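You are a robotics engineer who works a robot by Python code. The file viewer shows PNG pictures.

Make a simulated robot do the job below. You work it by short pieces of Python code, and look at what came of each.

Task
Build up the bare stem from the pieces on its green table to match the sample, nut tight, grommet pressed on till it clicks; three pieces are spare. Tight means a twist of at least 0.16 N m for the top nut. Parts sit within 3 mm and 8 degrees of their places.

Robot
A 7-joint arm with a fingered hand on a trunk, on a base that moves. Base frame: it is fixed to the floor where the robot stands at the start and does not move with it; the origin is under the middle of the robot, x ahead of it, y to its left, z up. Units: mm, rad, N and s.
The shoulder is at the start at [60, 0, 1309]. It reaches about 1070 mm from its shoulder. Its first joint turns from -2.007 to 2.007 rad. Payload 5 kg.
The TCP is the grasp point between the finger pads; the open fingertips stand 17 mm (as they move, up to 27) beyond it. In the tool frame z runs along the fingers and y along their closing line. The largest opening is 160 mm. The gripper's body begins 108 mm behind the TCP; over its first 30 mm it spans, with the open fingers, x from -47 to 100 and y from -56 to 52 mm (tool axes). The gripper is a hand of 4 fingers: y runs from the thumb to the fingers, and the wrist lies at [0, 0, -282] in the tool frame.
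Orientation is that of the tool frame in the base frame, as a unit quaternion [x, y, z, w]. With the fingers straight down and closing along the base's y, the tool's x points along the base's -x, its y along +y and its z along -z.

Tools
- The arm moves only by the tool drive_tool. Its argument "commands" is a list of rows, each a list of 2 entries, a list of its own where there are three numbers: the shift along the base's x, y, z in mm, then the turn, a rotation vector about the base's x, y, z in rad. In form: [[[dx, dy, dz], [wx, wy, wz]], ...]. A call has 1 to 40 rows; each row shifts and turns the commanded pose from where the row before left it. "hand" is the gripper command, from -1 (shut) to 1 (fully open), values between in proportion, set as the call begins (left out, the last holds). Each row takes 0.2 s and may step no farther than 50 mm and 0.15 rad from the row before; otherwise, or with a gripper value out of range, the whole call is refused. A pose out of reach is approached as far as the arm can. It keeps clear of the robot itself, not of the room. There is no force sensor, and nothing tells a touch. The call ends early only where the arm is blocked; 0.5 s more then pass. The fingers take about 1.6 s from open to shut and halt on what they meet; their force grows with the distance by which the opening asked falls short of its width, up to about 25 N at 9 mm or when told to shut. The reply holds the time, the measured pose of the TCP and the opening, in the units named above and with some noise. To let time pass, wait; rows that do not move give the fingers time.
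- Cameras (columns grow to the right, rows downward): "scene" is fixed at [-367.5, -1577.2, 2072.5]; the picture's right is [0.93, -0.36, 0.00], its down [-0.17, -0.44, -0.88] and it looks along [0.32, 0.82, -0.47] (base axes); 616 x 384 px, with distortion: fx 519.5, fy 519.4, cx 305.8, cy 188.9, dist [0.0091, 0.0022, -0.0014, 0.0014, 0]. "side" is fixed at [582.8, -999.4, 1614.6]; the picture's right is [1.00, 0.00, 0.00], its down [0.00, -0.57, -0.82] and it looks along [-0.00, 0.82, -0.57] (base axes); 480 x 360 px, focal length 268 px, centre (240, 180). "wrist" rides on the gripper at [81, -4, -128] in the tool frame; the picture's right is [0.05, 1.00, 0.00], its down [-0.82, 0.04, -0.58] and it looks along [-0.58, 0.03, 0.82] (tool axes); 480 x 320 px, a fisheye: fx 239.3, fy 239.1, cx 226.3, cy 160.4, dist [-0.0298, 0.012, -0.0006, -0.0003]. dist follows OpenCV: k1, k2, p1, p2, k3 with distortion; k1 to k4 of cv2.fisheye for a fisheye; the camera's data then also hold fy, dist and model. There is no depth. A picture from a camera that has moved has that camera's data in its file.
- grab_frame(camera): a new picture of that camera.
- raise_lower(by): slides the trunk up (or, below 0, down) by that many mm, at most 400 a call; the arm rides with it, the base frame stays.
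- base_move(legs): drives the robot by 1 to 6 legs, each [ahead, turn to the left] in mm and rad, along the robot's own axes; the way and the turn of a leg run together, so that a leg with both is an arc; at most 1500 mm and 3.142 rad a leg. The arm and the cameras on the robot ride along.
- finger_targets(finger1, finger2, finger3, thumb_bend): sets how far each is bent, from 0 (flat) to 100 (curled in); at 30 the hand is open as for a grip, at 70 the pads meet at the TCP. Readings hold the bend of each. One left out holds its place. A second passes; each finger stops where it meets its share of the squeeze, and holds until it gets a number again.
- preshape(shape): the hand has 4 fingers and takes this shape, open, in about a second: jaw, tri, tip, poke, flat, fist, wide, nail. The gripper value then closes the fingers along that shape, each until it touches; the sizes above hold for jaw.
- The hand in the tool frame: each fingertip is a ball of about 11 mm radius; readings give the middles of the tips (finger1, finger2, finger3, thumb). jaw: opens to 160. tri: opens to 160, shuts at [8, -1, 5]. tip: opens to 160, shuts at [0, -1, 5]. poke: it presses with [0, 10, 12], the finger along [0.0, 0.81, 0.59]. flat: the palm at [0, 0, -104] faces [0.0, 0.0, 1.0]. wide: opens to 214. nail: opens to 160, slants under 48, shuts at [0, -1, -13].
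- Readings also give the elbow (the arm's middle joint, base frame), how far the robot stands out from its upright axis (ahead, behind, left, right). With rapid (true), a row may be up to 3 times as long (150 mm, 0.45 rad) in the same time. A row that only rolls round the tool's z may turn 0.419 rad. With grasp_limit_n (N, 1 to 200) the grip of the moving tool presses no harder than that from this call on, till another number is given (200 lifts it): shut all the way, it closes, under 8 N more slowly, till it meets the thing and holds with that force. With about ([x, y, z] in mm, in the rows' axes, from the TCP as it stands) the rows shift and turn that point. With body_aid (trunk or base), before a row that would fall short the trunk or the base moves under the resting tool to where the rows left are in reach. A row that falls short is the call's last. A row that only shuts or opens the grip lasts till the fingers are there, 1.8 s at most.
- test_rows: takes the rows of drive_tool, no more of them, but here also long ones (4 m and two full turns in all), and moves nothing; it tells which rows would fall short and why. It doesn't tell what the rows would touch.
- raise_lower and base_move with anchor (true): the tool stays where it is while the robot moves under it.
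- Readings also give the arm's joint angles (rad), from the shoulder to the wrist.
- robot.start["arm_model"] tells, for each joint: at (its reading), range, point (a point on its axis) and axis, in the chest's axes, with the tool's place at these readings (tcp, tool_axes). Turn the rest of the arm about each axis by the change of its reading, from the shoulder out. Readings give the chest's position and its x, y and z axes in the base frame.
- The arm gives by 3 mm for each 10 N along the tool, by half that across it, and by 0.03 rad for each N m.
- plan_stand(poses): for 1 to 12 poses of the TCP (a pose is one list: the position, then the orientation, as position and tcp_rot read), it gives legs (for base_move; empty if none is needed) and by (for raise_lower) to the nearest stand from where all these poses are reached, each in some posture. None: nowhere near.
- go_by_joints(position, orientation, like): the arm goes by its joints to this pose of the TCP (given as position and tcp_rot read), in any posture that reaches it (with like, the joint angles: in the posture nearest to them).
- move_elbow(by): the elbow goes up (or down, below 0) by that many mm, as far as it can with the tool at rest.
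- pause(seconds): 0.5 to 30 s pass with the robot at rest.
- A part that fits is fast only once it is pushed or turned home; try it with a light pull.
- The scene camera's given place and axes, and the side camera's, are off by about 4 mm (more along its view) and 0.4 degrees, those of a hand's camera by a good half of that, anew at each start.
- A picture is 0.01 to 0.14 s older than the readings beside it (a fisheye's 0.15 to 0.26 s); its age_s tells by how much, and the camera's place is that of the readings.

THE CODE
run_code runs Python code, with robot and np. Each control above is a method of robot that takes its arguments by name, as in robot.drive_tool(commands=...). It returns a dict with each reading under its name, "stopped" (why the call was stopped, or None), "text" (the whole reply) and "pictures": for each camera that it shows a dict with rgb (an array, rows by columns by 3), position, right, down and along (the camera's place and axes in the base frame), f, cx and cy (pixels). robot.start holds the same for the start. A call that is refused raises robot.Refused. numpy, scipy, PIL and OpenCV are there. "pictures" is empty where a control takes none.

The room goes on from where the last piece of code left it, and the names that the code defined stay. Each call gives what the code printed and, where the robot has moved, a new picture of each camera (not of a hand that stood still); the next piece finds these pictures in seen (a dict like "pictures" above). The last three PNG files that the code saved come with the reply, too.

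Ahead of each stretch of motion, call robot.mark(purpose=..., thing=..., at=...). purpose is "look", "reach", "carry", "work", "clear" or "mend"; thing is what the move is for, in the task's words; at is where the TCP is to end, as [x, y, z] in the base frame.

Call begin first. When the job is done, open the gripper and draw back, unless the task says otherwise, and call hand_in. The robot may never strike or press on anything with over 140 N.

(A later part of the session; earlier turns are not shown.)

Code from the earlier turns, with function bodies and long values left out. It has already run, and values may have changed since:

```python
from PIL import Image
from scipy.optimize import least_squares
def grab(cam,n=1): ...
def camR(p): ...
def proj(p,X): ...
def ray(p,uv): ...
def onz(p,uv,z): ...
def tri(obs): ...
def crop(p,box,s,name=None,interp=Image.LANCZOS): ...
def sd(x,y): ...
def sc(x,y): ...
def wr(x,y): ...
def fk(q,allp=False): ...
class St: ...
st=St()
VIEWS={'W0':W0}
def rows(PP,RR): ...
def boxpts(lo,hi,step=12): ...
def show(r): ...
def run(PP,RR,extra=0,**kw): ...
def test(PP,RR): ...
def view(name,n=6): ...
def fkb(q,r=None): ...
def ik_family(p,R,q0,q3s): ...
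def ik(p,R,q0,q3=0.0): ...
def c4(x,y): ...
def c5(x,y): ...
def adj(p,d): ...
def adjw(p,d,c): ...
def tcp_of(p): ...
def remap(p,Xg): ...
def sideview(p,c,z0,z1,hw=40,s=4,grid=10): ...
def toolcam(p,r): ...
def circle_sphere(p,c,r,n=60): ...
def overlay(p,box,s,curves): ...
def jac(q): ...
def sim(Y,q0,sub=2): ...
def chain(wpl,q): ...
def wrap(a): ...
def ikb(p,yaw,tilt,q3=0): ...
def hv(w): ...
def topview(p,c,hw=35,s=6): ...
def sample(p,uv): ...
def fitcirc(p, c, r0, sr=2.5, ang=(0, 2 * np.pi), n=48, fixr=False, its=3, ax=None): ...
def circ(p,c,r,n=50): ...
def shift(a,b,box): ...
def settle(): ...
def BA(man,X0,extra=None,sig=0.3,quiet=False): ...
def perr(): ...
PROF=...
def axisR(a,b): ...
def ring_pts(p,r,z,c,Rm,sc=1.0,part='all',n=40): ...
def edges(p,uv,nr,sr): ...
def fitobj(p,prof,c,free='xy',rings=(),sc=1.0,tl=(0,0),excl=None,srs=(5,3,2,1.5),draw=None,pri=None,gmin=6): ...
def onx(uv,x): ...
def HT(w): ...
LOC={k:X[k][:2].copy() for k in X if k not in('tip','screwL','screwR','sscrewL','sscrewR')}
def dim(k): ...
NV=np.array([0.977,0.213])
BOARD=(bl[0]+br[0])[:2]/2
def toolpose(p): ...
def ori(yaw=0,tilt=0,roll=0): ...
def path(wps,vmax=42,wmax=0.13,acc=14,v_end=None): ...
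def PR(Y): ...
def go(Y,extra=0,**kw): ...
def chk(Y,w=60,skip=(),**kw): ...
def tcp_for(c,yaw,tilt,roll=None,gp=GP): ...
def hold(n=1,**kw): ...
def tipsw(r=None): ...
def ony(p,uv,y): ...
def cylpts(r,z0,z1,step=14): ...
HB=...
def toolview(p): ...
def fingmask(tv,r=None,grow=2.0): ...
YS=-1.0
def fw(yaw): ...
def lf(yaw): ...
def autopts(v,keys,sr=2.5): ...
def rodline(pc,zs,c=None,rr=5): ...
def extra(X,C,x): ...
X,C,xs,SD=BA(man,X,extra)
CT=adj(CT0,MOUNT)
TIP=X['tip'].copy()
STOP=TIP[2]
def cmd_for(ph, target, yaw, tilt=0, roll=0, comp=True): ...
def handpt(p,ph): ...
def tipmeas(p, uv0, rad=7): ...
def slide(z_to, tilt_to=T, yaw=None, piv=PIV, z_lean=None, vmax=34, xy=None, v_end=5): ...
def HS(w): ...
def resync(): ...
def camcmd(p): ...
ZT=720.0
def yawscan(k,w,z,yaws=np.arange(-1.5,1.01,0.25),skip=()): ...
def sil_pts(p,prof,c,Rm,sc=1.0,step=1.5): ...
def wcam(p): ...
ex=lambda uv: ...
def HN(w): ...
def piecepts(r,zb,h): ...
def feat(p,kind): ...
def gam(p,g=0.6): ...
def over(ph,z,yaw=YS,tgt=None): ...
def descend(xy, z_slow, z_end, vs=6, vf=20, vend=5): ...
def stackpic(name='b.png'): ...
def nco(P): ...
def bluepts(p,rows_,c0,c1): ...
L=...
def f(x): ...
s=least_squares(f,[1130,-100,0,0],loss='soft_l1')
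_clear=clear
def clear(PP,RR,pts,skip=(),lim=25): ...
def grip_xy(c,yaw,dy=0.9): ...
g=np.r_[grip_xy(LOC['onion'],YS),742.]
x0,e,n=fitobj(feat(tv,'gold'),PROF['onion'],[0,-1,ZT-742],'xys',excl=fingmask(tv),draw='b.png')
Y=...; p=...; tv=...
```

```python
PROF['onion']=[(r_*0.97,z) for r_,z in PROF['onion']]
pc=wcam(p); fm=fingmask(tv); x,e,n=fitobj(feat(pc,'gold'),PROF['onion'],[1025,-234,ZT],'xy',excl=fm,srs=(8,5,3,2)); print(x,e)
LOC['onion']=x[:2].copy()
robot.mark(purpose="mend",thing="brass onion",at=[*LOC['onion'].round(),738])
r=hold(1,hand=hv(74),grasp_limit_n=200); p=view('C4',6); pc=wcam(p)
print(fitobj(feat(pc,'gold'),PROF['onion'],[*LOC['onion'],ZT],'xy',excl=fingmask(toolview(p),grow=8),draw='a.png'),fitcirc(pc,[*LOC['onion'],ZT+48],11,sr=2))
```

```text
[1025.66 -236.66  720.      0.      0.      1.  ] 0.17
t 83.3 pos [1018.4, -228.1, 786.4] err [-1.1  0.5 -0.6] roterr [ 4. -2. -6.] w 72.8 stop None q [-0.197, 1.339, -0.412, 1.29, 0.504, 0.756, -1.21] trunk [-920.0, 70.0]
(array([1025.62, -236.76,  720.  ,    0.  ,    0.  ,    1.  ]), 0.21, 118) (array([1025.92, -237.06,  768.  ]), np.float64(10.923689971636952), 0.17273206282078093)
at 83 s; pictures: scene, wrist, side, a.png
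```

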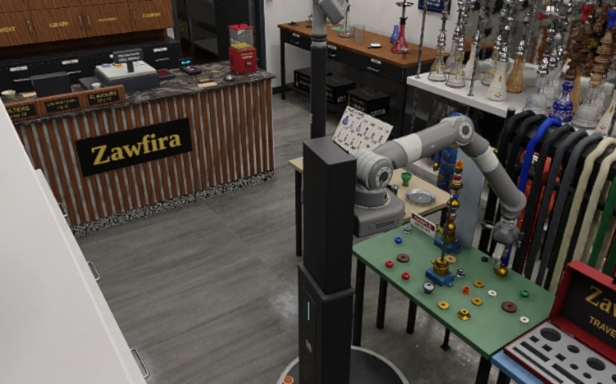

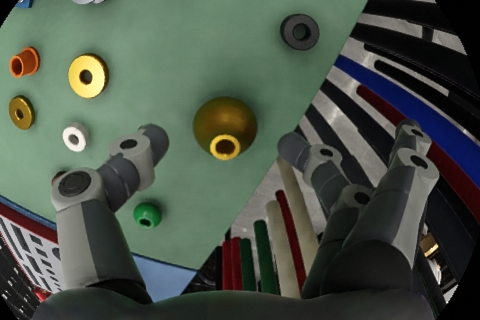

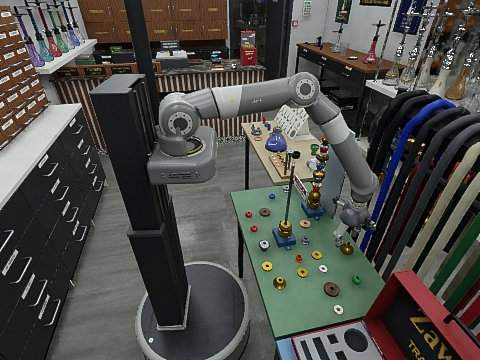

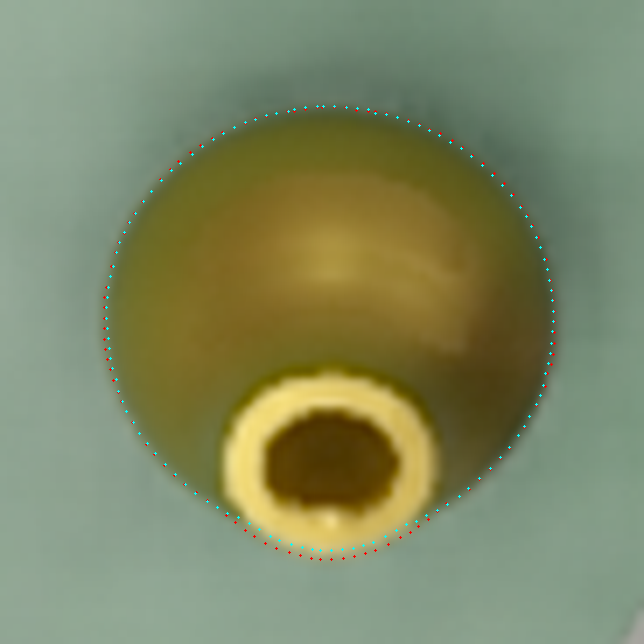

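```python
LOC['onion']=np.array([1025.7,-236.8])
r=robot.preshape(shape='tri'); st.r=r; print(r['fingertips'],r['bend'],r['grip_width'])
Y=path([(np.r_[LOC['onion']+8*fw(YS)[:2]+0.9*lf(YS)[:2],778],YS,0)],acc=6)
r=go(Y,extra=4,hand=hv(76)); print(r['fingertips'],r['bend']); p=view('C5',6)
Image.fromarray(overlay(gam(p),(60,40,440,260),3,[(circle_sphere(CT,t,11),(255,0,0)) for t in np.array(r['fingertips'])])).save('a.png')
```

```text
[[29.7, 92.0, 6.4], [0.5, 88.7, 6.5], [-29.9, 123.2, -15.3], [0.6, -88.5, 6.2]] [28.0, 31.0, 2.0, 32.0] 159.2
t 86.3 pos [1031.0, -242.5, 778.5] err [0.2 0.5 0.5] roterr [ 4. -2. -6.] w 78.2 stop None q [-0.166, 1.381, -0.415, 1.218, 0.485, 0.785, -1.215] trunk [-920.0, 70.0]
[[29.7, 48.2, 6.0], [0.2, 48.4, 6.2], [-30.0, 124.6, -15.1], [0.5, -53.1, 3.9]] [51.0, 51.0, 1.0, 50.0]
at 86 s; pictures: scene, wrist, side, a.png
```

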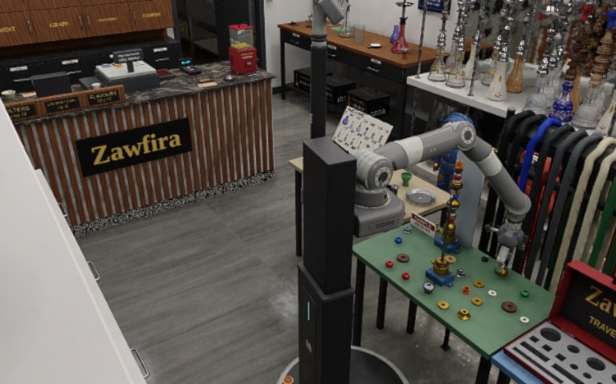

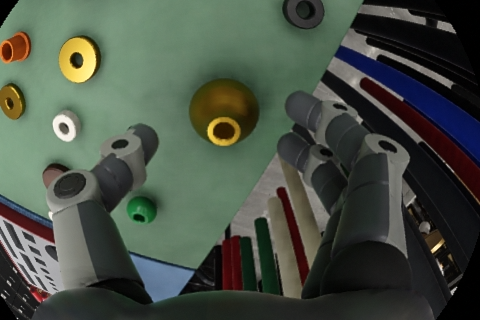

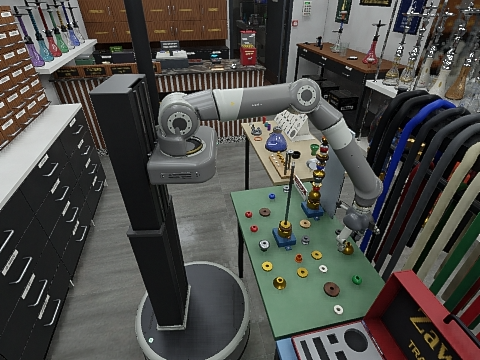

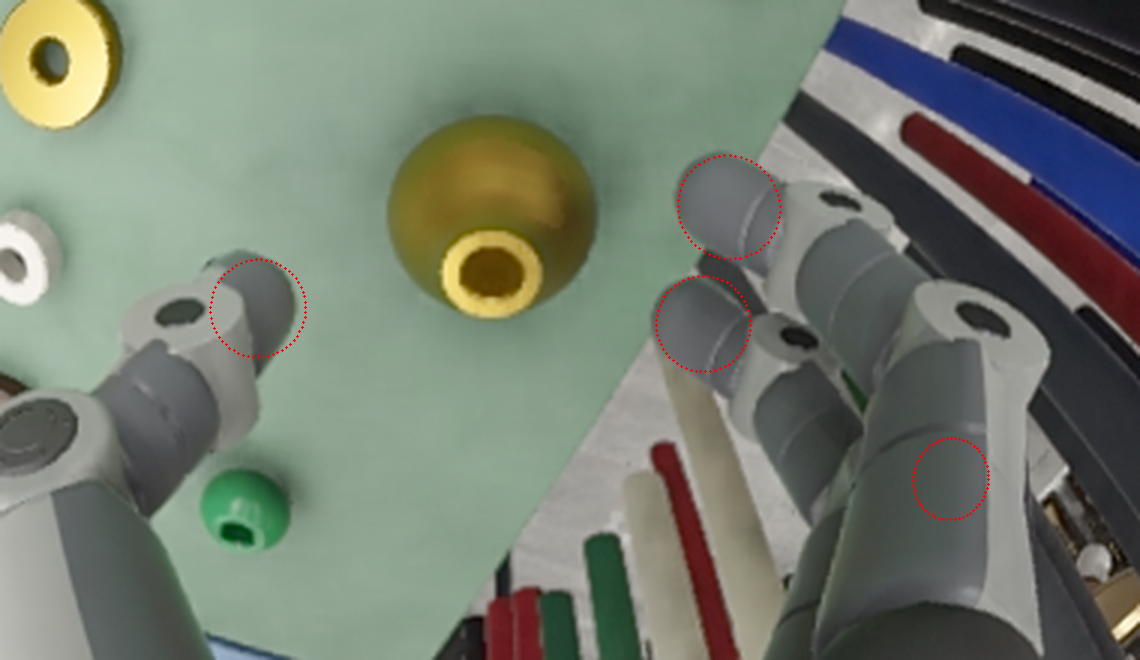

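```python
pc=wcam(p); x,e,n=fitobj(feat(pc,'gold'),PROF['onion'],[*LOC['onion'],ZT],'xy'); print(x,e)
g=np.r_[x[:2]+8*fw(YS)[:2]+1.5*lf(YS)[:2],738.6]
robot.mark(purpose="reach",thing="brass onion",at=g.round().tolist())
r=go(path([(g,YS,0)],acc=14,v_end=8))
r=hold(1,hand=-1,grasp_limit_n=20); print(r['fingertips']); r=hold(2); print(r['fingertips']); p0=view('C6',4)
robot.mark(purpose="carry",thing="brass onion",at=[772,-171,1060])
r=go(path([(st.p+[0,0,20],YS,0)],acc=6),extra=2); print(r['fingertips']); p=view('C7',6)
for q in (p0,p):
    tv=toolview(q); print(fitobj(feat(tv,'gold'),PROF['onion'],[-8,-1,-18.6],'xyz',excl=fingmask(tv,q['read'])))
a=crop(gam(p0),(140,70,320,220),4); b=crop(gam(p),(140,70,320,220),4); im=Image.new('RGB',(1440,600)); im.paste(a,(0,0)); im.paste(b,(720,0)); im.save('a.png')
```

```text
[1025.68 -236.86  720.      0.      0.      1.  ] 0.15
t 87.6 pos [1031.0, -243.9, 738.9] err [-0.3 -1.1  0.3] roterr [ 4. -5. -8.] w 75.5 stop None q [-0.145, 1.47, -0.4, 1.133, 0.49, 0.768, -1.194] trunk [-920.0, 70.0]
t 88.5 pos [1031.2, -244.1, 739.1] err [-0.1 -1.3  0.5] roterr [ 4. -5. -8.] w 57.8 stop None q [-0.145, 1.47, -0.4, 1.134, 0.49, 0.766, -1.194] trunk [-920.0, 70.0]
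[[30.2, 39.9, 6.6], [-0.5, 39.0, 5.8], [-30.0, 124.6, -15.1], [-0.4, -40.7, 4.4]]
t 89.4 pos [1031.2, -244.1, 739.2] err [-0.1 -1.3  0.6] roterr [ 4. -5. -8.] w 48.2 stop None q [-0.145, 1.47, -0.4, 1.136, 0.49, 0.766, -1.192] trunk [-920.0, 70.0]
[[29.3, 27.3, 6.0], [-0.3, 35.8, 7.4], [-30.0, 124.6, -15.1], [-0.1, -39.7, 3.5]]
t 91.0 pos [1031.4, -242.0, 757.6] err [ 0.1  0.8 -1. ] roterr [ 3. -4. -6.] w 45.0 stop None q [-0.168, 1.438, -0.428, 1.171, 0.518, 0.784, -1.22] trunk [-920.0, 70.0]
[[30.6, 25.6, 5.3], [-0.1, 34.8, 5.4], [-29.6, 98.6, 3.4], [-0.3, -37.6, 3.8]]
(array([ -8.64,  -0.95, -18.32,   0.  ,   0.  ,   1.  ]), 0.21, 130)
(array([ -8.72,  -0.86, -17.21,   0.  ,   0.  ,   1.  ]), 0.22, 127)
at 91 s; pictures: scene, wrist, side, a.png
```

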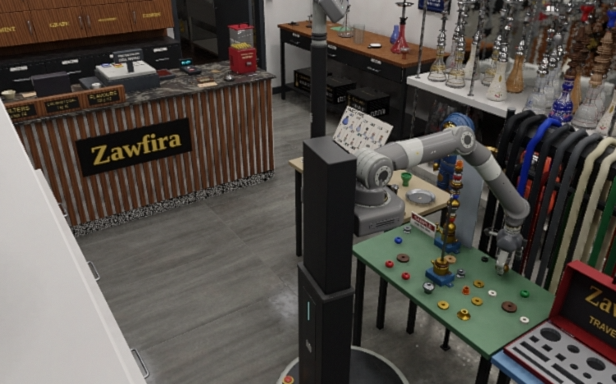

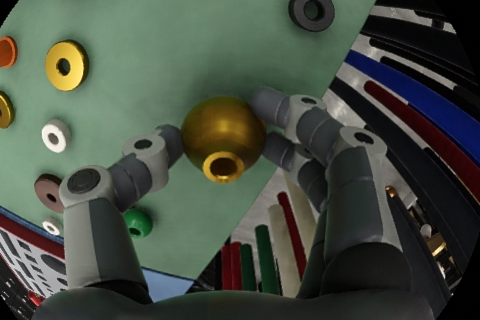

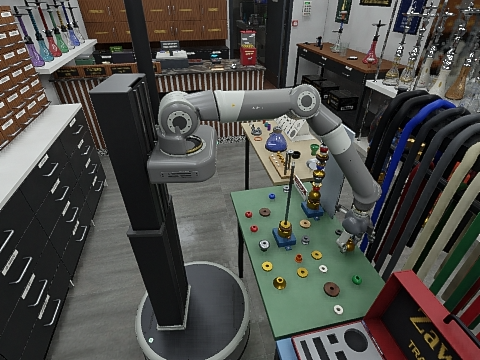

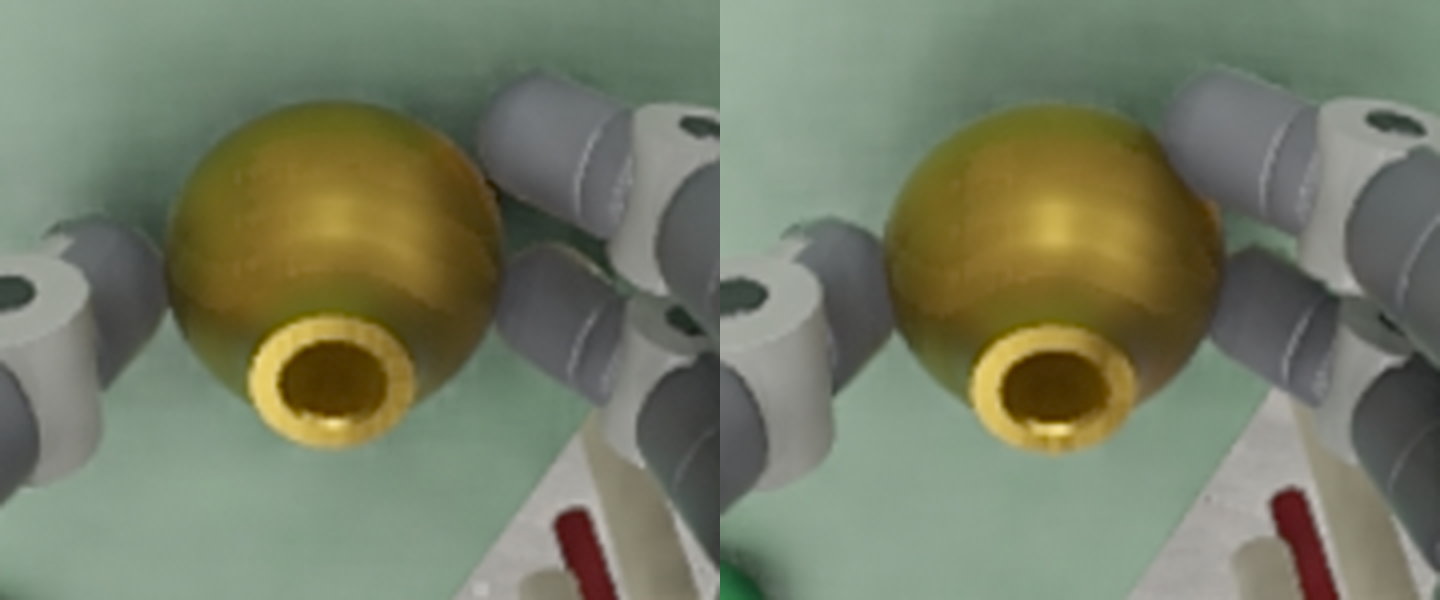

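```python
def tipfit(p):
    # stud top face and shoulder ring, at their known heights
    pc=wcam(p); x,e,n=fitobj(pc,None,TIP,'xy',[(3.0,0,'all')],srs=(2.5,2,1.5),gmin=4); return x[:3],e
def approach(wps,ph,rad,h,d,pts,hgt=16,acc=10,yaw=YS):
    e=over(ph,STOP+hgt,yaw)+d*fw(yaw)
    Y=path(wps+[(e,yaw,0)],vmax=44,acc=acc)
    pp=piecepts(rad,ph[2],h)+[-ph[0],ph[1],0]
    print(clear(*PR(Y),np.vstack([pts,pp]),skip=('table',),lim=40)); return Y
ph=np.array([-8.7,-0.9,-17.2]); LOC.pop('onion',None)
Y=approach([((1005,-238,900),YS,0),((900,-220,1125),YS,0)],ph,27,48,27,HS(50))
ORING=[(10.85,48,'all')]
def inhand_onion(p,draw=None):
    tv=toolview(p); fm0=fingmask(tv,p['read']); fm=lambda uv:fm0(uv)|((uv[:,0]>243)&(uv[:,1]<128))
    x,e,n=fitobj(feat(tv,'gold'),PROF['onion'],ph,'xyz',excl=fm,draw=draw); t=fitcirc(tv,x[:3]+[0,0,48],10.85,sr=2); return x[:3],e,t[0]-x[:3],t[1]
for v in('C6','C7'): print(inhand_onion(VIEWS[v]))
if test(*PR(Y)):
    r=go(Y,extra=2); p=view('C8',8); pc=wcam(p); print(inhand_onion(p)); tm,e=tipfit(p); print('tip',tm-TIP,e,[float(round(l[5],1)) for l in rodline(pc,np.arange(900,1100,25))])
    Image.fromarray(overlay(gam(p),(160,50,290,200),6,[(circ(pc,TIP,3),(255,0,0)),(circ(pc,tm,3),(0,255,255))])).save('a.png')
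```

```text
{'stem': 16, 'hoses': 30}
(array([ -8.53,  -1.02, -18.46]), 0.16, array([-0.25,  0.19, 48.  ]), np.float64(10.68083903340998))
(array([ -8.71,  -0.89, -17.24]), 0.18, array([ 0.24,  0.26, 48.  ]), np.float64(10.466020500128472))
16 rows: every row is in reach
t 94.8 pos [791.9, -201.1, 1151.8] err [ 0.2 -0.5 -0.7] roterr [ 2. -5. -6.] w 44.9 stop None q [-0.745, 0.204, -0.812, 2.222, -0.028, 0.915, -0.969] trunk [-920.0, 70.0]
(array([ -8.44,  -0.67, -16.8 ]), 0.26, array([ 0.09,  0.06, 48.  ]), np.float64(10.538704761361009))
tip [-0.82 -0.48  0.  ] 0.29 [-2.0, -1.8, -1.9, -2.0, -1.4, -0.6, -1.1, -0.5]
at 95 s; pictures: scene, wrist, side, a.png
```

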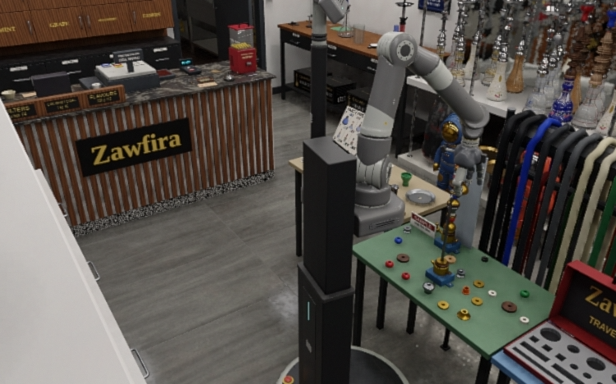

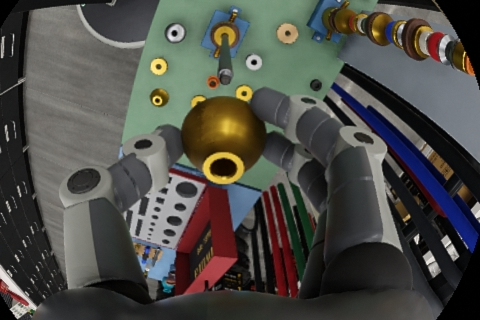

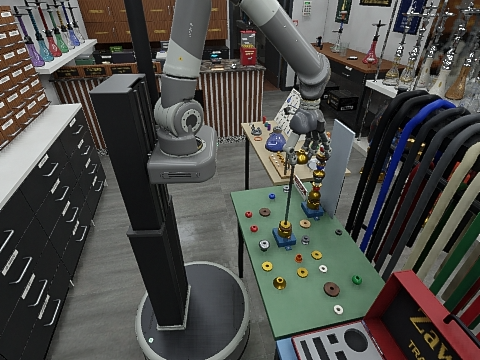

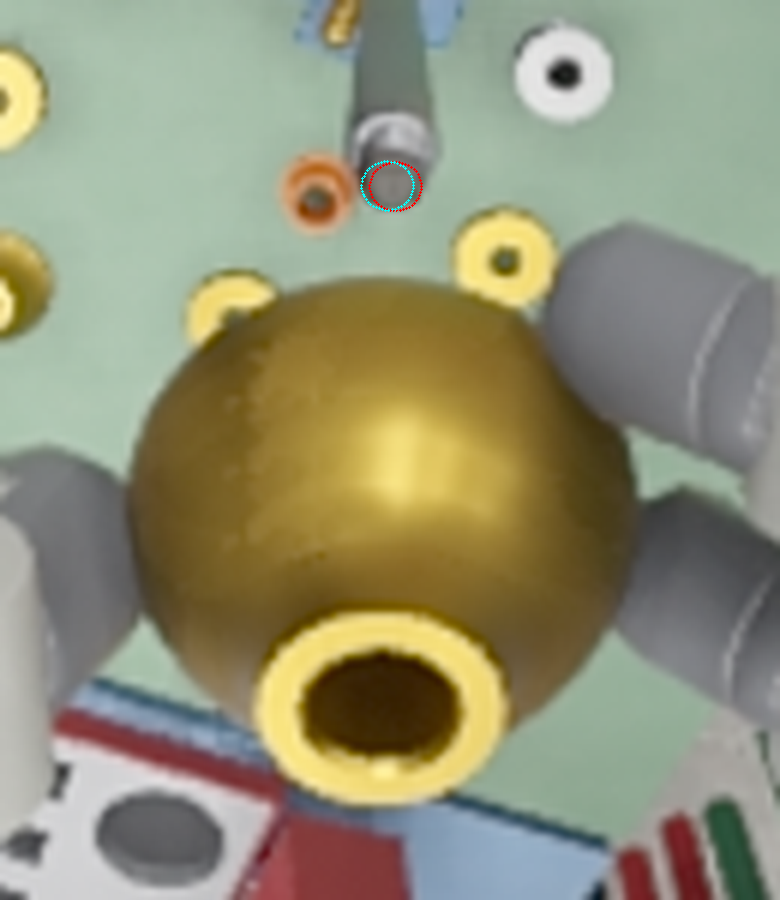

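```python
TGT=TIP+[-0.8,-0.2,0]
def thread(ph,depth=21,tgt=None,yaw=YS):
    tgt=TGT if tgt is None else tgt; g=over(ph,STOP-depth,yaw,tgt); back=np.sign((st.p-g)@fw(yaw))
    A=path([(g+3*back*fw(yaw)+[0,0,depth+10],yaw,0),(g+[0,0,depth+4],yaw,0)],vmax=20,acc=10,v_end=25)
    n=int(np.ceil((depth+4)/6)); B=np.array([np.r_[g+[0,0,(depth+4)*(1-(i+1)/n)],yaw,0,0] for i in range(n)])
    return np.vstack([A,B])
ph=np.array([-8.55,-0.8,-17.0]); Y=thread(ph); print(Y[:,:3].round(1).tolist())
r=go(Y,extra=1); p=view('C9',6); res=inhand_onion(p); print(res,r['fingertips']); print([float(round(l[5],1)) for l in rodline(wcam(p),np.arange(900,1040,25))])
ok=(not r['stopped']) and abs(res[0][2]-ph[2])<1.5 and perr()[2]<1.6; print(ok)
crop(gam(p),(160,50,290,200),6,'a.png')
if ok:
    r=go(descend(st.p[:2],st.p[2],1052,vf=16)); p=view('C10',2)
    if not r['stopped']:
        robot.mark(purpose="clear",thing="brass onion",at=st.p.round().tolist())
        r=hold(1,hand=hv(76)); r=settle(); p=view('C11',6); stackpic()
```

```text
[[791.7, -200.6, 1152.5], [788.7, -196.4, 1152.3], [780.3, -184.4, 1149.0], [776.1, -178.0, 1140.3], [776.1, -178.0, 1135.3], [776.1, -178.0, 1130.3], [776.1, -178.0, 1125.3], [776.1, -178.0, 1120.3], [776.1, -178.0, 1115.3]]
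t 97.0 pos [776.2, -176.5, 1114.8] err [ 0.1  1.5 -0.5] roterr [ 4. -2. -6.] w 45.2 stop None q [-0.747, 0.253, -0.749, 2.29, 0.077, 0.792, -0.935] trunk [-920.0, 70.0]
(array([ -8.84,  -0.71, -15.85]), 0.22, array([ 0.41, -0.01, 48.  ]), np.float64(10.338472375529118)) [[30.6, 23.8, 6.1], [0.8, 34.1, 6.4], [-29.9, 94.3, 4.2], [-0.3, -37.6, 3.8]]
[-1.5, -2.2, -1.5, -1.0, -1.3, -1.2]
True
t 98.4 pos [776.1, -176.0, 1052.0] err [-0.  2.  0.] roterr [ 1. -3. -6.] w 45.2 stop None q [-0.642, 0.412, -0.644, 2.316, 0.33, 0.627, -1.07] trunk [-920.0, 70.0]
t 99.8 pos [777.6, -178.1, 1051.8] err [ 1.5 -0.1 -0.2] roterr [ 3. -4. -6.] w 76.0 stop None q [-0.637, 0.412, -0.642, 2.316, 0.332, 0.625, -1.077] trunk [-920.0, 70.0]
at 100 s; pictures: scene, wrist, side, a.png, b.png
```

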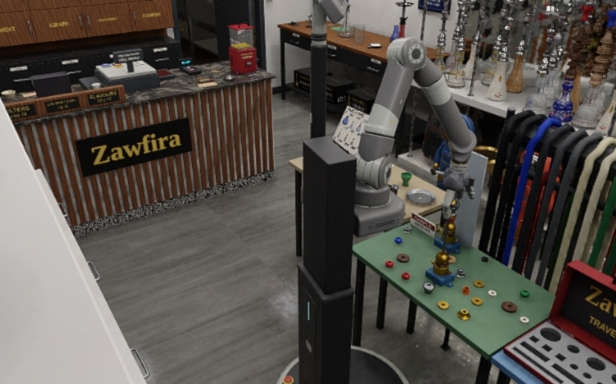

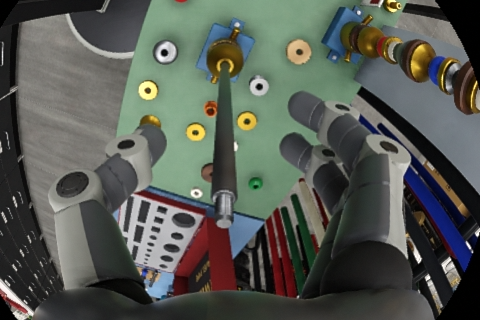

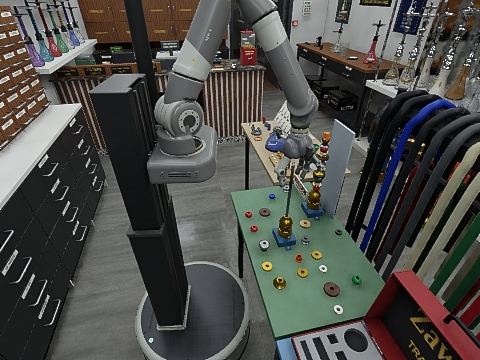

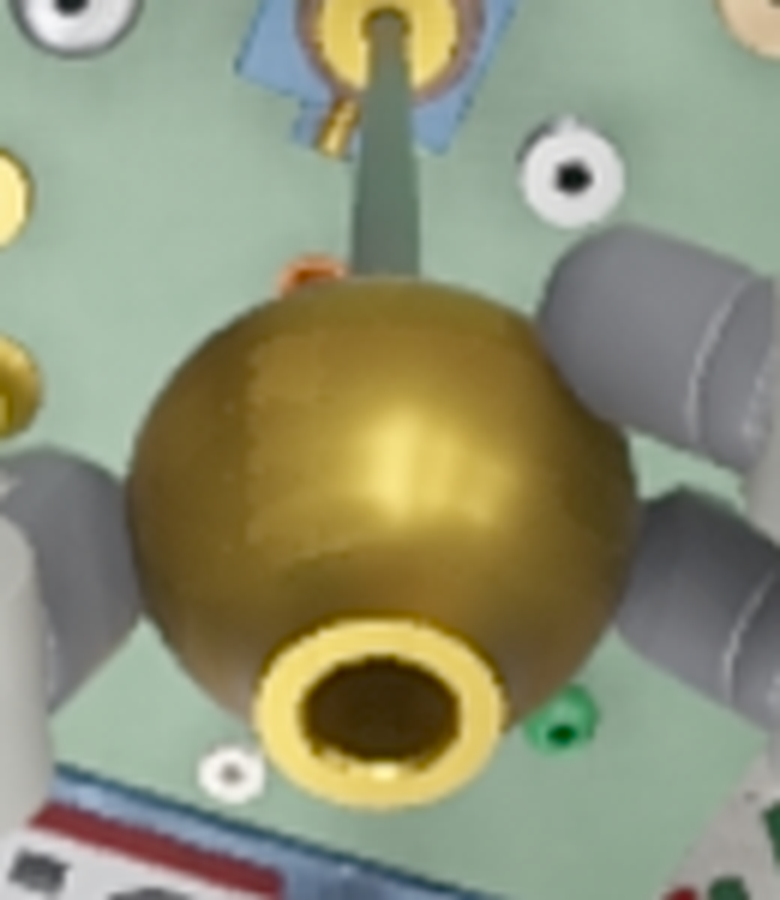

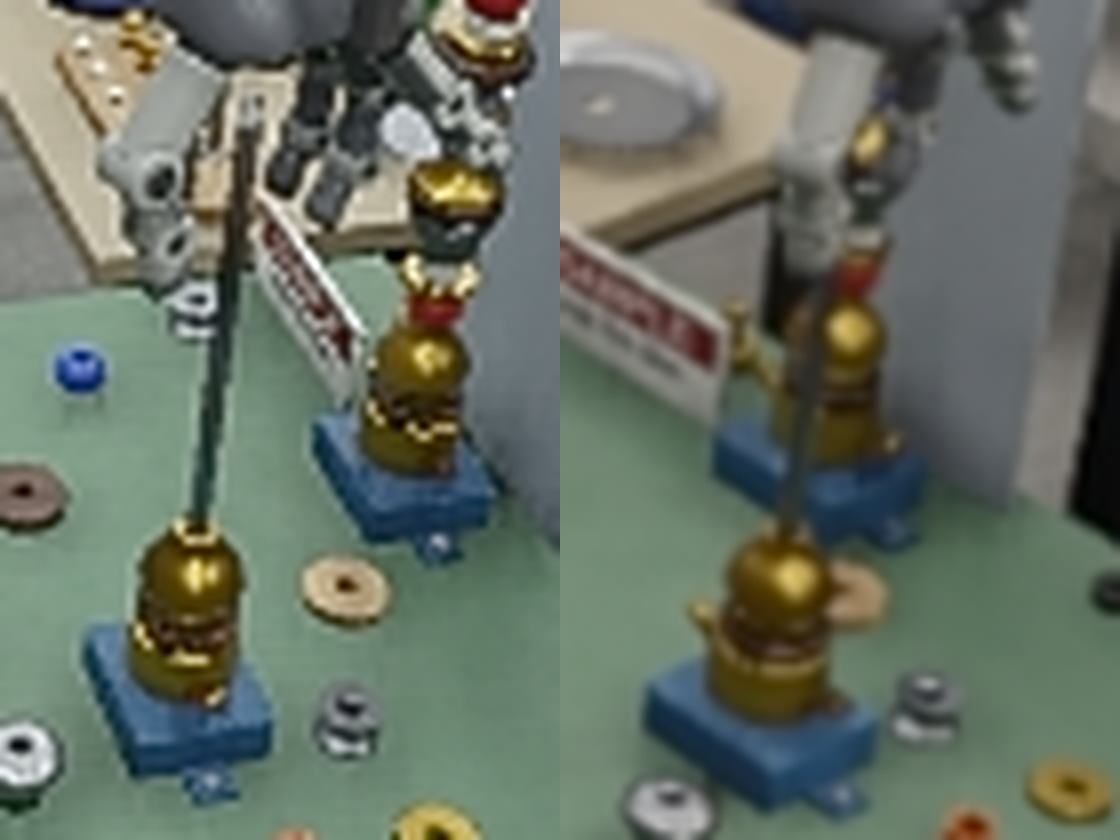

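```python
st.stack=854.
def segpts(a,b,r=11):
    a=np.array(a,float);b=np.array(b,float); c=a+np.linspace(0,1,max(2,int(np.linalg.norm(b-a)/8)+1))[:,None]*(b-a)
    o=np.array([[i,j,k] for i in(-1,0,1) for j in(-1,0,1) for k in(-1,0,1) if (i,j,k)!=(0,0,0)],float); o*=r/np.linalg.norm(o,axis=1)[:,None]
    return (c[:,None]+o).reshape(-1,3)
def H3(w,sq=False):
    h=w/2+11; L=[HB]
    for x in (0,30):
        f=[[x,h,6],[x,30+0.66*h,-18],[x,60+0.16*h,-57],[x,48,-104]]; L+=[segpts(f[i],f[i+1],(11,12,13)[i]) for i in range(3)]
    t=[[0,-h-2,4],[0,-(20+0.73*h),-21],[0,-70,-62],[0,-45,-105]]; L+=[segpts(t[i],t[i+1],(12,14,17)[i]) for i in range(3)]
    L+=[segpts([-30,125,-15],[-30,80,-65],11),segpts([-30,80,-65],[-30,48,-104],13)]
    if sq: L.append(segpts([-30,95,4],[-30,80,-50],11))
    return np.vstack(L)
def scan(k,pts,z,off=(0,0),yaws=np.arange(-1.6,1.01,0.2),skip=()):
    out=[]
    for yaw in yaws:
        d=clear([np.r_[LOC[k]+off[0]*fw(yaw)[:2]+off[1]*lf(yaw)[:2],z]],[ori(yaw)],pts,skip=(k,'table')+tuple(skip),lim=60); m=min(d,key=d.get) if d else None
        out.append(f"{yaw:.1f}:{d[m] if d else 60}{m[:6] if d else ''}")
    print(k,' '.join(out))
scan('redA',H3(52),738.5,(11,1.5)); scan('redB',H3(52),738.5,(11,1.5))
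PROF['bead']=[(float(17.5*np.sqrt(max(0,1-((z-12)/14.4)**2))),float(z)) for z in np.linspace(0,24,13)]
yw=-0.3; e=np.r_[LOC['redA']+11*fw(yw)[:2]+1.5*lf(yw)[:2],778]
Y=path([(st.p-75*fw(YS)+[0,0,-2],YS,0),((680,-30,950),-0.6,0),(e,yw,0)],vmax=46)
print(clear(*PR(Y),H3(76),lim=40))
if test(*PR(Y)):
    robot.mark(purpose="reach",thing="first red bead",at=np.r_[e[:2],738].round().tolist())
    r=go(Y,extra=2,hand=hv(54)); p=view('E1',8); pc=wcam(p); print(r['fingertips'])
    print(fitobj(feat(pc,'red'),PROF['bead'],[*LOC['redA'],ZT],'xys',srs=(8,5,3,2),draw='a.png'),LOC['redA'])
```

```text
redA -1.6:2brownB -1.4:5brownB -1.2:5brownB -1.0:4brownB -0.8:5brownB -0.6:11brownB -0.4:18brownB -0.2:25brownB -0.0:24redB 0.2:25redB 0.4:30redB 0.6:31brownB 0.8:23brownB 1.0:17brownB
redB -1.6:0stem -1.4:0stack -1.2:0hub -1.0:1hub -0.8:20hub -0.6:28brownB -0.4:12brownB -0.2:10brownB -0.0:10brownB 0.2:17brownB 0.4:12redA 0.6:9redA 0.8:17redA 1.0:27stack
{'stem': 33, 'redA': 33, 'redB': 34}
13 rows: every row is in reach
t 103.5 pos [629.8, -26.4, 777.9] err [ 1.1  0.4 -0.1] roterr [ 1. -6. -5.] w 53.3 stop None q [-0.438, 1.117, 0.161, 2.295, 0.595, -0.354, -1.11] trunk [-920.0, 70.0]
[[30.8, 36.7, 7.8], [0.0, 37.4, 6.0], [-29.7, 121.7, -12.6], [0.0, -39.0, 4.0]]
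(array([617.84, -24.39, 720.  ,   0.  ,   0.  ,   1.03]), 0.14, 86) [617.79 -24.96]
at 104 s; pictures: scene, wrist, side, a.png
```

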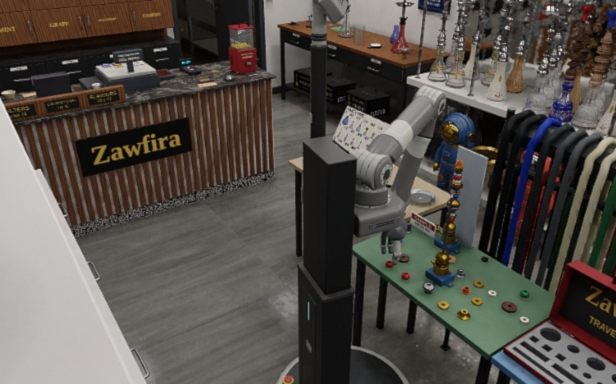

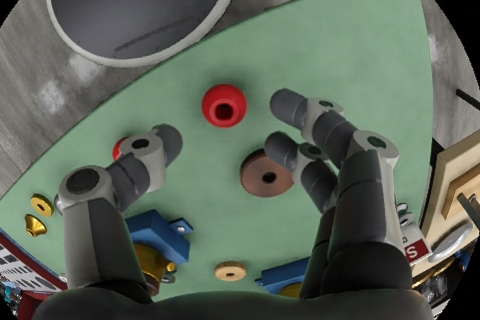

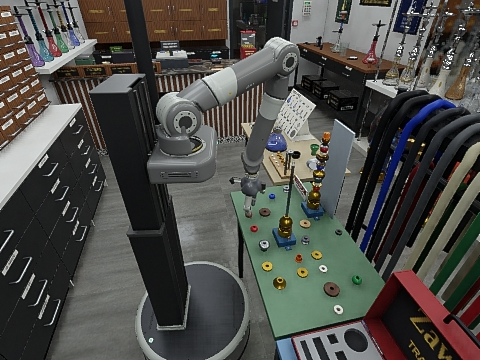

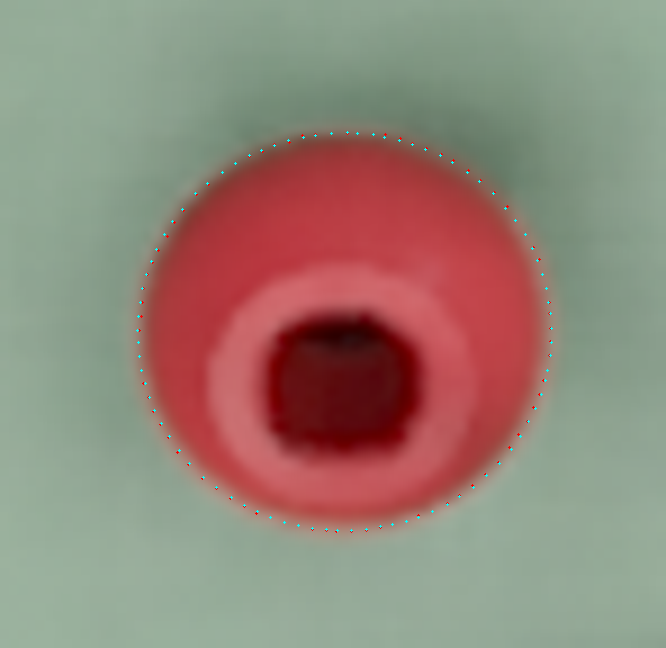

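```python
def fingmask(tv,r=None,grow=2.0):
    r=r or st.r; F=np.diag([-1.,1,-1]); t=np.array(r['fingertips'])@F; cs=[]
    for tip,sg in ((t[1],1),(t[3],-1),(t[0],1)):
        dirn=np.array([0,sg*14,24]) if tip[2]<3 else np.array([0,sg*24,10])
        for s in np.linspace(0,1.5,7): cs.append(tip+s*dirn)
    o=np.array(tv['position']); D=np.array(cs)-o; L=np.linalg.norm(D,axis=1); D/=L[:,None]; a=np.arcsin((11+grow)/L)
    return lambda uv:(np.arccos(np.clip(ray(tv,uv)@D.T,-1,1))<a).any(1)
def inhand(p,kind,prof,c0,sc,top,draw=None,free='xyz'):
    tv=toolview(p); fm=fingmask(tv,p['read']); x,e,n=fitobj(feat(tv,kind) if kind else tv,PROF[prof],c0,free,sc=sc,excl=fm,draw=draw)
    t,e2,_=fitobj(tv,None,x[:3],'xy',top,excl=fm,srs=(3,2,1.5))
    print('in hand',x[:3],'sc',round(x[5],3),e,'top offset',(t[:2]-x[:2]).round(2),e2); return x,t[:2]-x[:2]
LOC['redA']=np.array([617.8,-24.4]); g=np.r_[LOC['redA']+11*fw(yw)[:2]+1.2*lf(yw)[:2],738.3]
r=go(path([(g,yw,0)],acc=14,v_end=8),extra=1); p=view('E2',6)
BT=[(6.8,23.5,'all')]
x0,t0=inhand(p,'red','bead',[-11,-1.2,ZT-g[2]],1.03,BT,free='xys')
r=hold(1,hand=-1,grasp_limit_n=7); print(r['fingertips']); r=hold(2); print(r['fingertips'])
robot.mark(purpose="carry",thing="first red bead",at=[776,-178,1050])
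r=go(path([(st.p+[0,0,15],yw,0),(st.p+[5,0,40],yw,0)],acc=8),extra=1); print(r['fingertips']); p=view('E3',6)
x1,t1=inhand(p,'red','bead',x0[:3],x0[5],BT,draw='a.png')
```

```text
t 104.8 pos [629.0, -26.1, 738.2] err [ 0.3  0.4 -0.1] roterr [ 2. -2. -7.] w 53.0 stop None q [-0.422, 1.23, 0.162, 2.22, 0.567, -0.396, -1.087] trunk [-920.0, 70.0]
in hand [-11.02  -0.19 -18.3 ] sc 1.03 0.1 top offset [-0.61 -0.09] 0.4
t 105.5 pos [627.6, -28.3, 738.5] err [-1.1 -1.8  0.2] roterr [ 0.  0. -7.] w 41.8 stop None q [-0.428, 1.229, 0.161, 2.218, 0.572, -0.393, -1.089] trunk [-920.0, 70.0]
[[30.1, 30.4, 6.7], [-1.0, 29.9, 6.2], [-30.2, 121.4, -11.3], [-0.1, -33.8, 4.2]]
t 106.4 pos [627.5, -28.6, 738.8] err [-1.2 -2.1  0.5] roterr [-4. -1. -7.] w 26.2 stop None q [-0.435, 1.227, 0.157, 2.218, 0.578, -0.389, -1.089] trunk [-920.0, 70.0]
[[29.8, 18.7, 6.7], [-0.5, 23.3, 7.5], [-30.2, 121.4, -11.3], [0.5, -29.9, 5.5]]
t 108.1 pos [633.9, -26.7, 779.4] err [ 0.2 -0.2  1.1] roterr [ 1. -6. -5.] w 24.5 stop None q [-0.428, 1.11, 0.162, 2.29, 0.613, -0.342, -1.141] trunk [-920.0, 70.0]
[[29.6, 15.5, 5.7], [0.3, 21.9, 6.3], [-30.2, 104.4, 0.9], [-0.4, -28.2, 4.0]]
in hand [-10.83  -2.48 -19.34] sc 1.03 0.11 top offset [ 1.18 -0.35] 0.34
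at 108 s; pictures: scene, wrist, side, a.png
```

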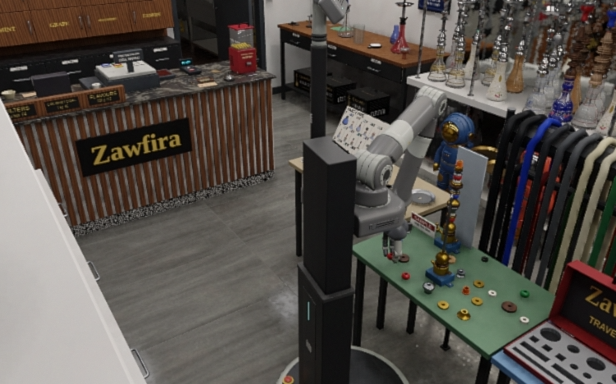

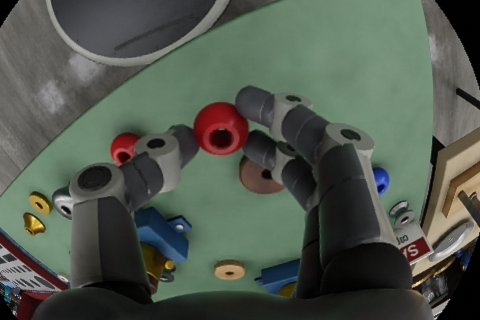

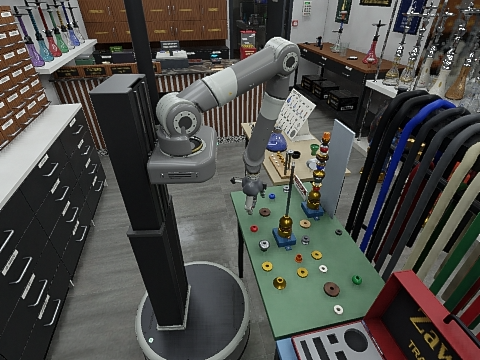

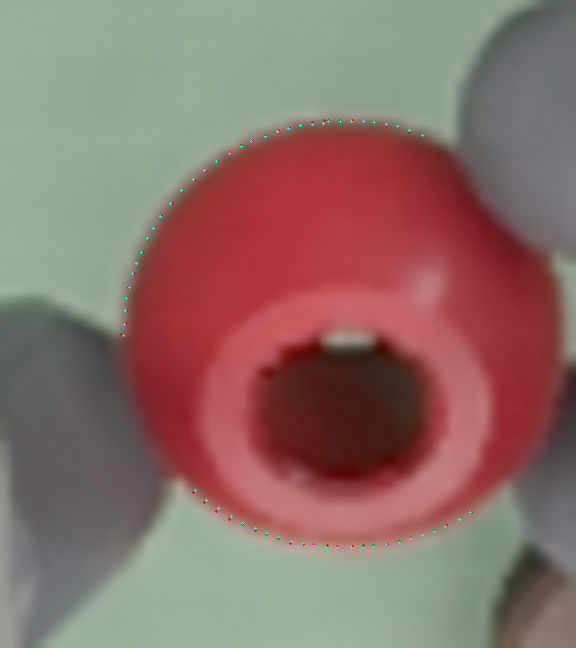

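```python
def lum(p):
    q=dict(p); Yl=p['rgbf']@np.array([0.299,0.587,0.114],np.float32); q['rgbf']=np.repeat(Yl[...,None],3,2); q['orig']=p; return q
for v,x in (('E2',x0),('E3',x1)):
    tv=lum(toolview(VIEWS[v])); a=fitcirc(tv,x[:3]+[0,0,24],10.5,sr=1.5); b=fitcirc(tv,x[:3]+[0,0,24],7,sr=1.5); print(v,(a[0]-x[:3]).round(2),round(a[1],2),round(a[2],2),(b[0]-x[:3]).round(2),round(b[1],2),round(b[2],2))
LOC.pop('redA',None); ph=x1[:3].copy()
# come in from the left, stopping where the stud shows beyond the bead
Y=approach([((690,-30,930),-0.5,0),((725,-75,1125),-0.85,0)],ph,18,24,-50,H3(26,True),hgt=14)
if test(*PR(Y)):
    r=go(Y,extra=2); p=view('E4',8); pc=wcam(p); x2,t2=inhand(p,'red','bead',x1[:3],x0[5],BT); tm,e=tipfit(p); print('tip',tm-TIP,e)
    tv=lum(toolview(p)); a=fitcirc(tv,x2[:3]+[0,0,24],10.5,sr=1.5); print((a[0]-x2[:3]).round(2),a[1:])
    Image.fromarray(overlay(gam(p),(160,60,290,200),6,[(circ(pc,TIP,3),(255,0,0)),(circ(pc,tm,3),(0,255,255))])).save('a.png')
```

```text
E2 [ 0.38 -0.08 24.  ] 11.1 0.55 [-0.15 -0.02 24.  ] 7.19 0.64
E3 [ 0.72  0.11 24.  ] 11.11 0.65 [ 0.4   0.13 24.  ] 7.35 0.57
{'stem': 30}
15 rows: every row is in reach
t 111.7 pos [752.1, -135.1, 1152.4] err [-0.5  1.7 -0.2] roterr [ 4. -2.  1.] w 24.5 stop None q [-0.991, 0.115, -0.855, 2.309, -0.101, 0.883, -0.714] trunk [-920.0, 70.0]
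in hand [-11.26  -2.4  -18.28] sc 1.03 0.12 top offset [ 0.17 -0.19] 0.53
tip [-0.08 -0.95  0.  ] 0.12
[ 0.61  0.01 24.  ] (np.float64(10.911205002644088), 0.4071238776270777)
at 112 s; pictures: scene, wrist, side, a.png
```

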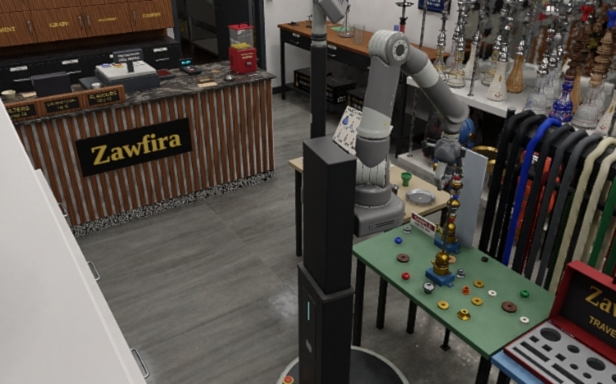

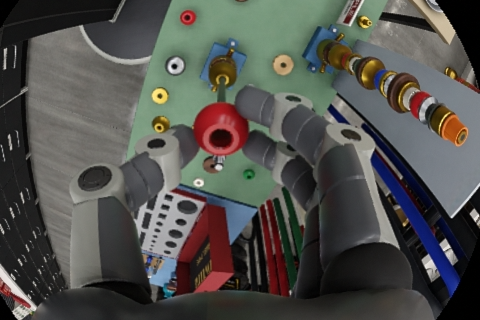

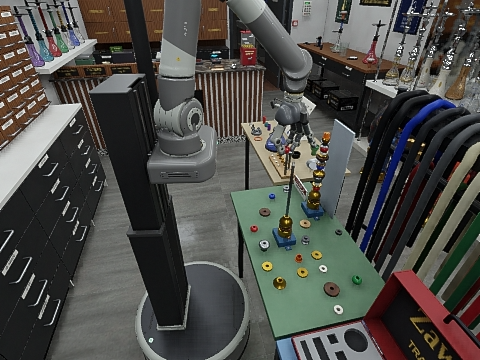

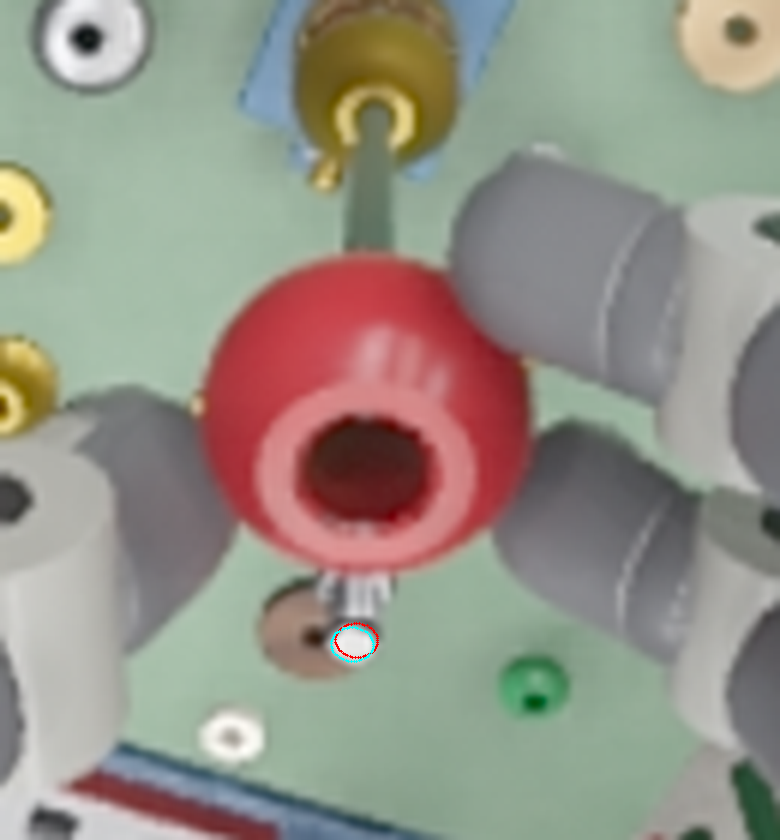

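```python
def rodlat(p,zs):
    L=rodline(wcam(p),zs,rr=5.8); a=np.array([(l[0],l[5]) for l in L if l[4]>25 and abs(l[3]-11.7)<1.2])
    return a
def finish_thread(name,ph,z_end,zs,fn,depth0=9):
    # stud is in the bore: correct sideways, pass the shoulder, check, slide on
    p=view(name+'a',6); a=rodlat(p,zs); lat=np.median(a[-4:,1])+0.3 if len(a) else (TGT-TIP)@lf(YS)
    x=fn(p); want=TIP+((TGT-TIP)@fw(YS))*fw(YS)+lat*lf(YS); g=over(np.r_[ph[0],x[1],ph[2]],STOP-22,YS,want); print('rod',a[:,1].round(1),'corr',(g-st.p)[:2].round(2))
    Y=descend(g[:2],0,g[2],vs=5,vend=20); r=go(Y,extra=1); p=view(name+'b',6); x2=fn(p)
    ok=(not r['stopped']) and x2[2]-x[2]<2.2 and perr()[2]<1.8; print('free',ok)
    crop(gam(p),(160,60,290,200),6,'a.png')
    if ok: r=go(descend(st.p[:2],st.p[2],z_end,vf=18)); ok=not r['stopped']; view(name+'c',1)
    return ok
ph=(x1[:3]+x2[:3])/2; r=go(thread(ph,9),extra=1)
ok=finish_thread('E5',ph,1046,np.arange(900,1040,15),lambda p:inhand(p,'red','bead',ph,x0[5],BT)[0])
if ok:
    robot.mark(purpose="clear",thing="first red bead",at=st.p.round().tolist())
    r=robot.preshape(shape='nail'); st.r=r; p=view('E6',6); stackpic()
```

```text
t 113.6 pos [779.6, -179.3, 1129.0] err [ 0.7 -0.1 -0.1] roterr [ 2. -1.  1.] w 24.5 stop None q [-0.852, 0.25, -0.871, 2.271, 0.07, 0.846, -0.972] trunk [-920.0, 70.0]
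in hand [-11.83  -2.22 -17.37] sc 1.03 0.23 top offset [ 0.17 -0.22] 0.55
rod [-0.7 -0.7 -0.7 -0.9 -0.4] corr [0.11 0.07]
t 114.6 pos [779.8, -179.3, 1115.3] err [ 0.8 -0.1 -0.8] roterr [ 2. -1.  1.] w 24.1 stop None q [-0.822, 0.281, -0.843, 2.281, 0.122, 0.81, -0.998] trunk [-920.0, 70.0]
in hand [-12.02  -2.26 -16.89] sc 1.03 0.25 top offset [-0.17 -0.19] 0.57
free True
t 116.1 pos [779.7, -178.9, 1046.2] err [0.7 0.3 0.2] roterr [ 2. -1.  1.] w 24.1 stop None q [-0.654, 0.442, -0.67, 2.307, 0.384, 0.63, -1.133] trunk [-920.0, 70.0]
at 117 s; pictures: scene, wrist, side, a.png, b.png
```

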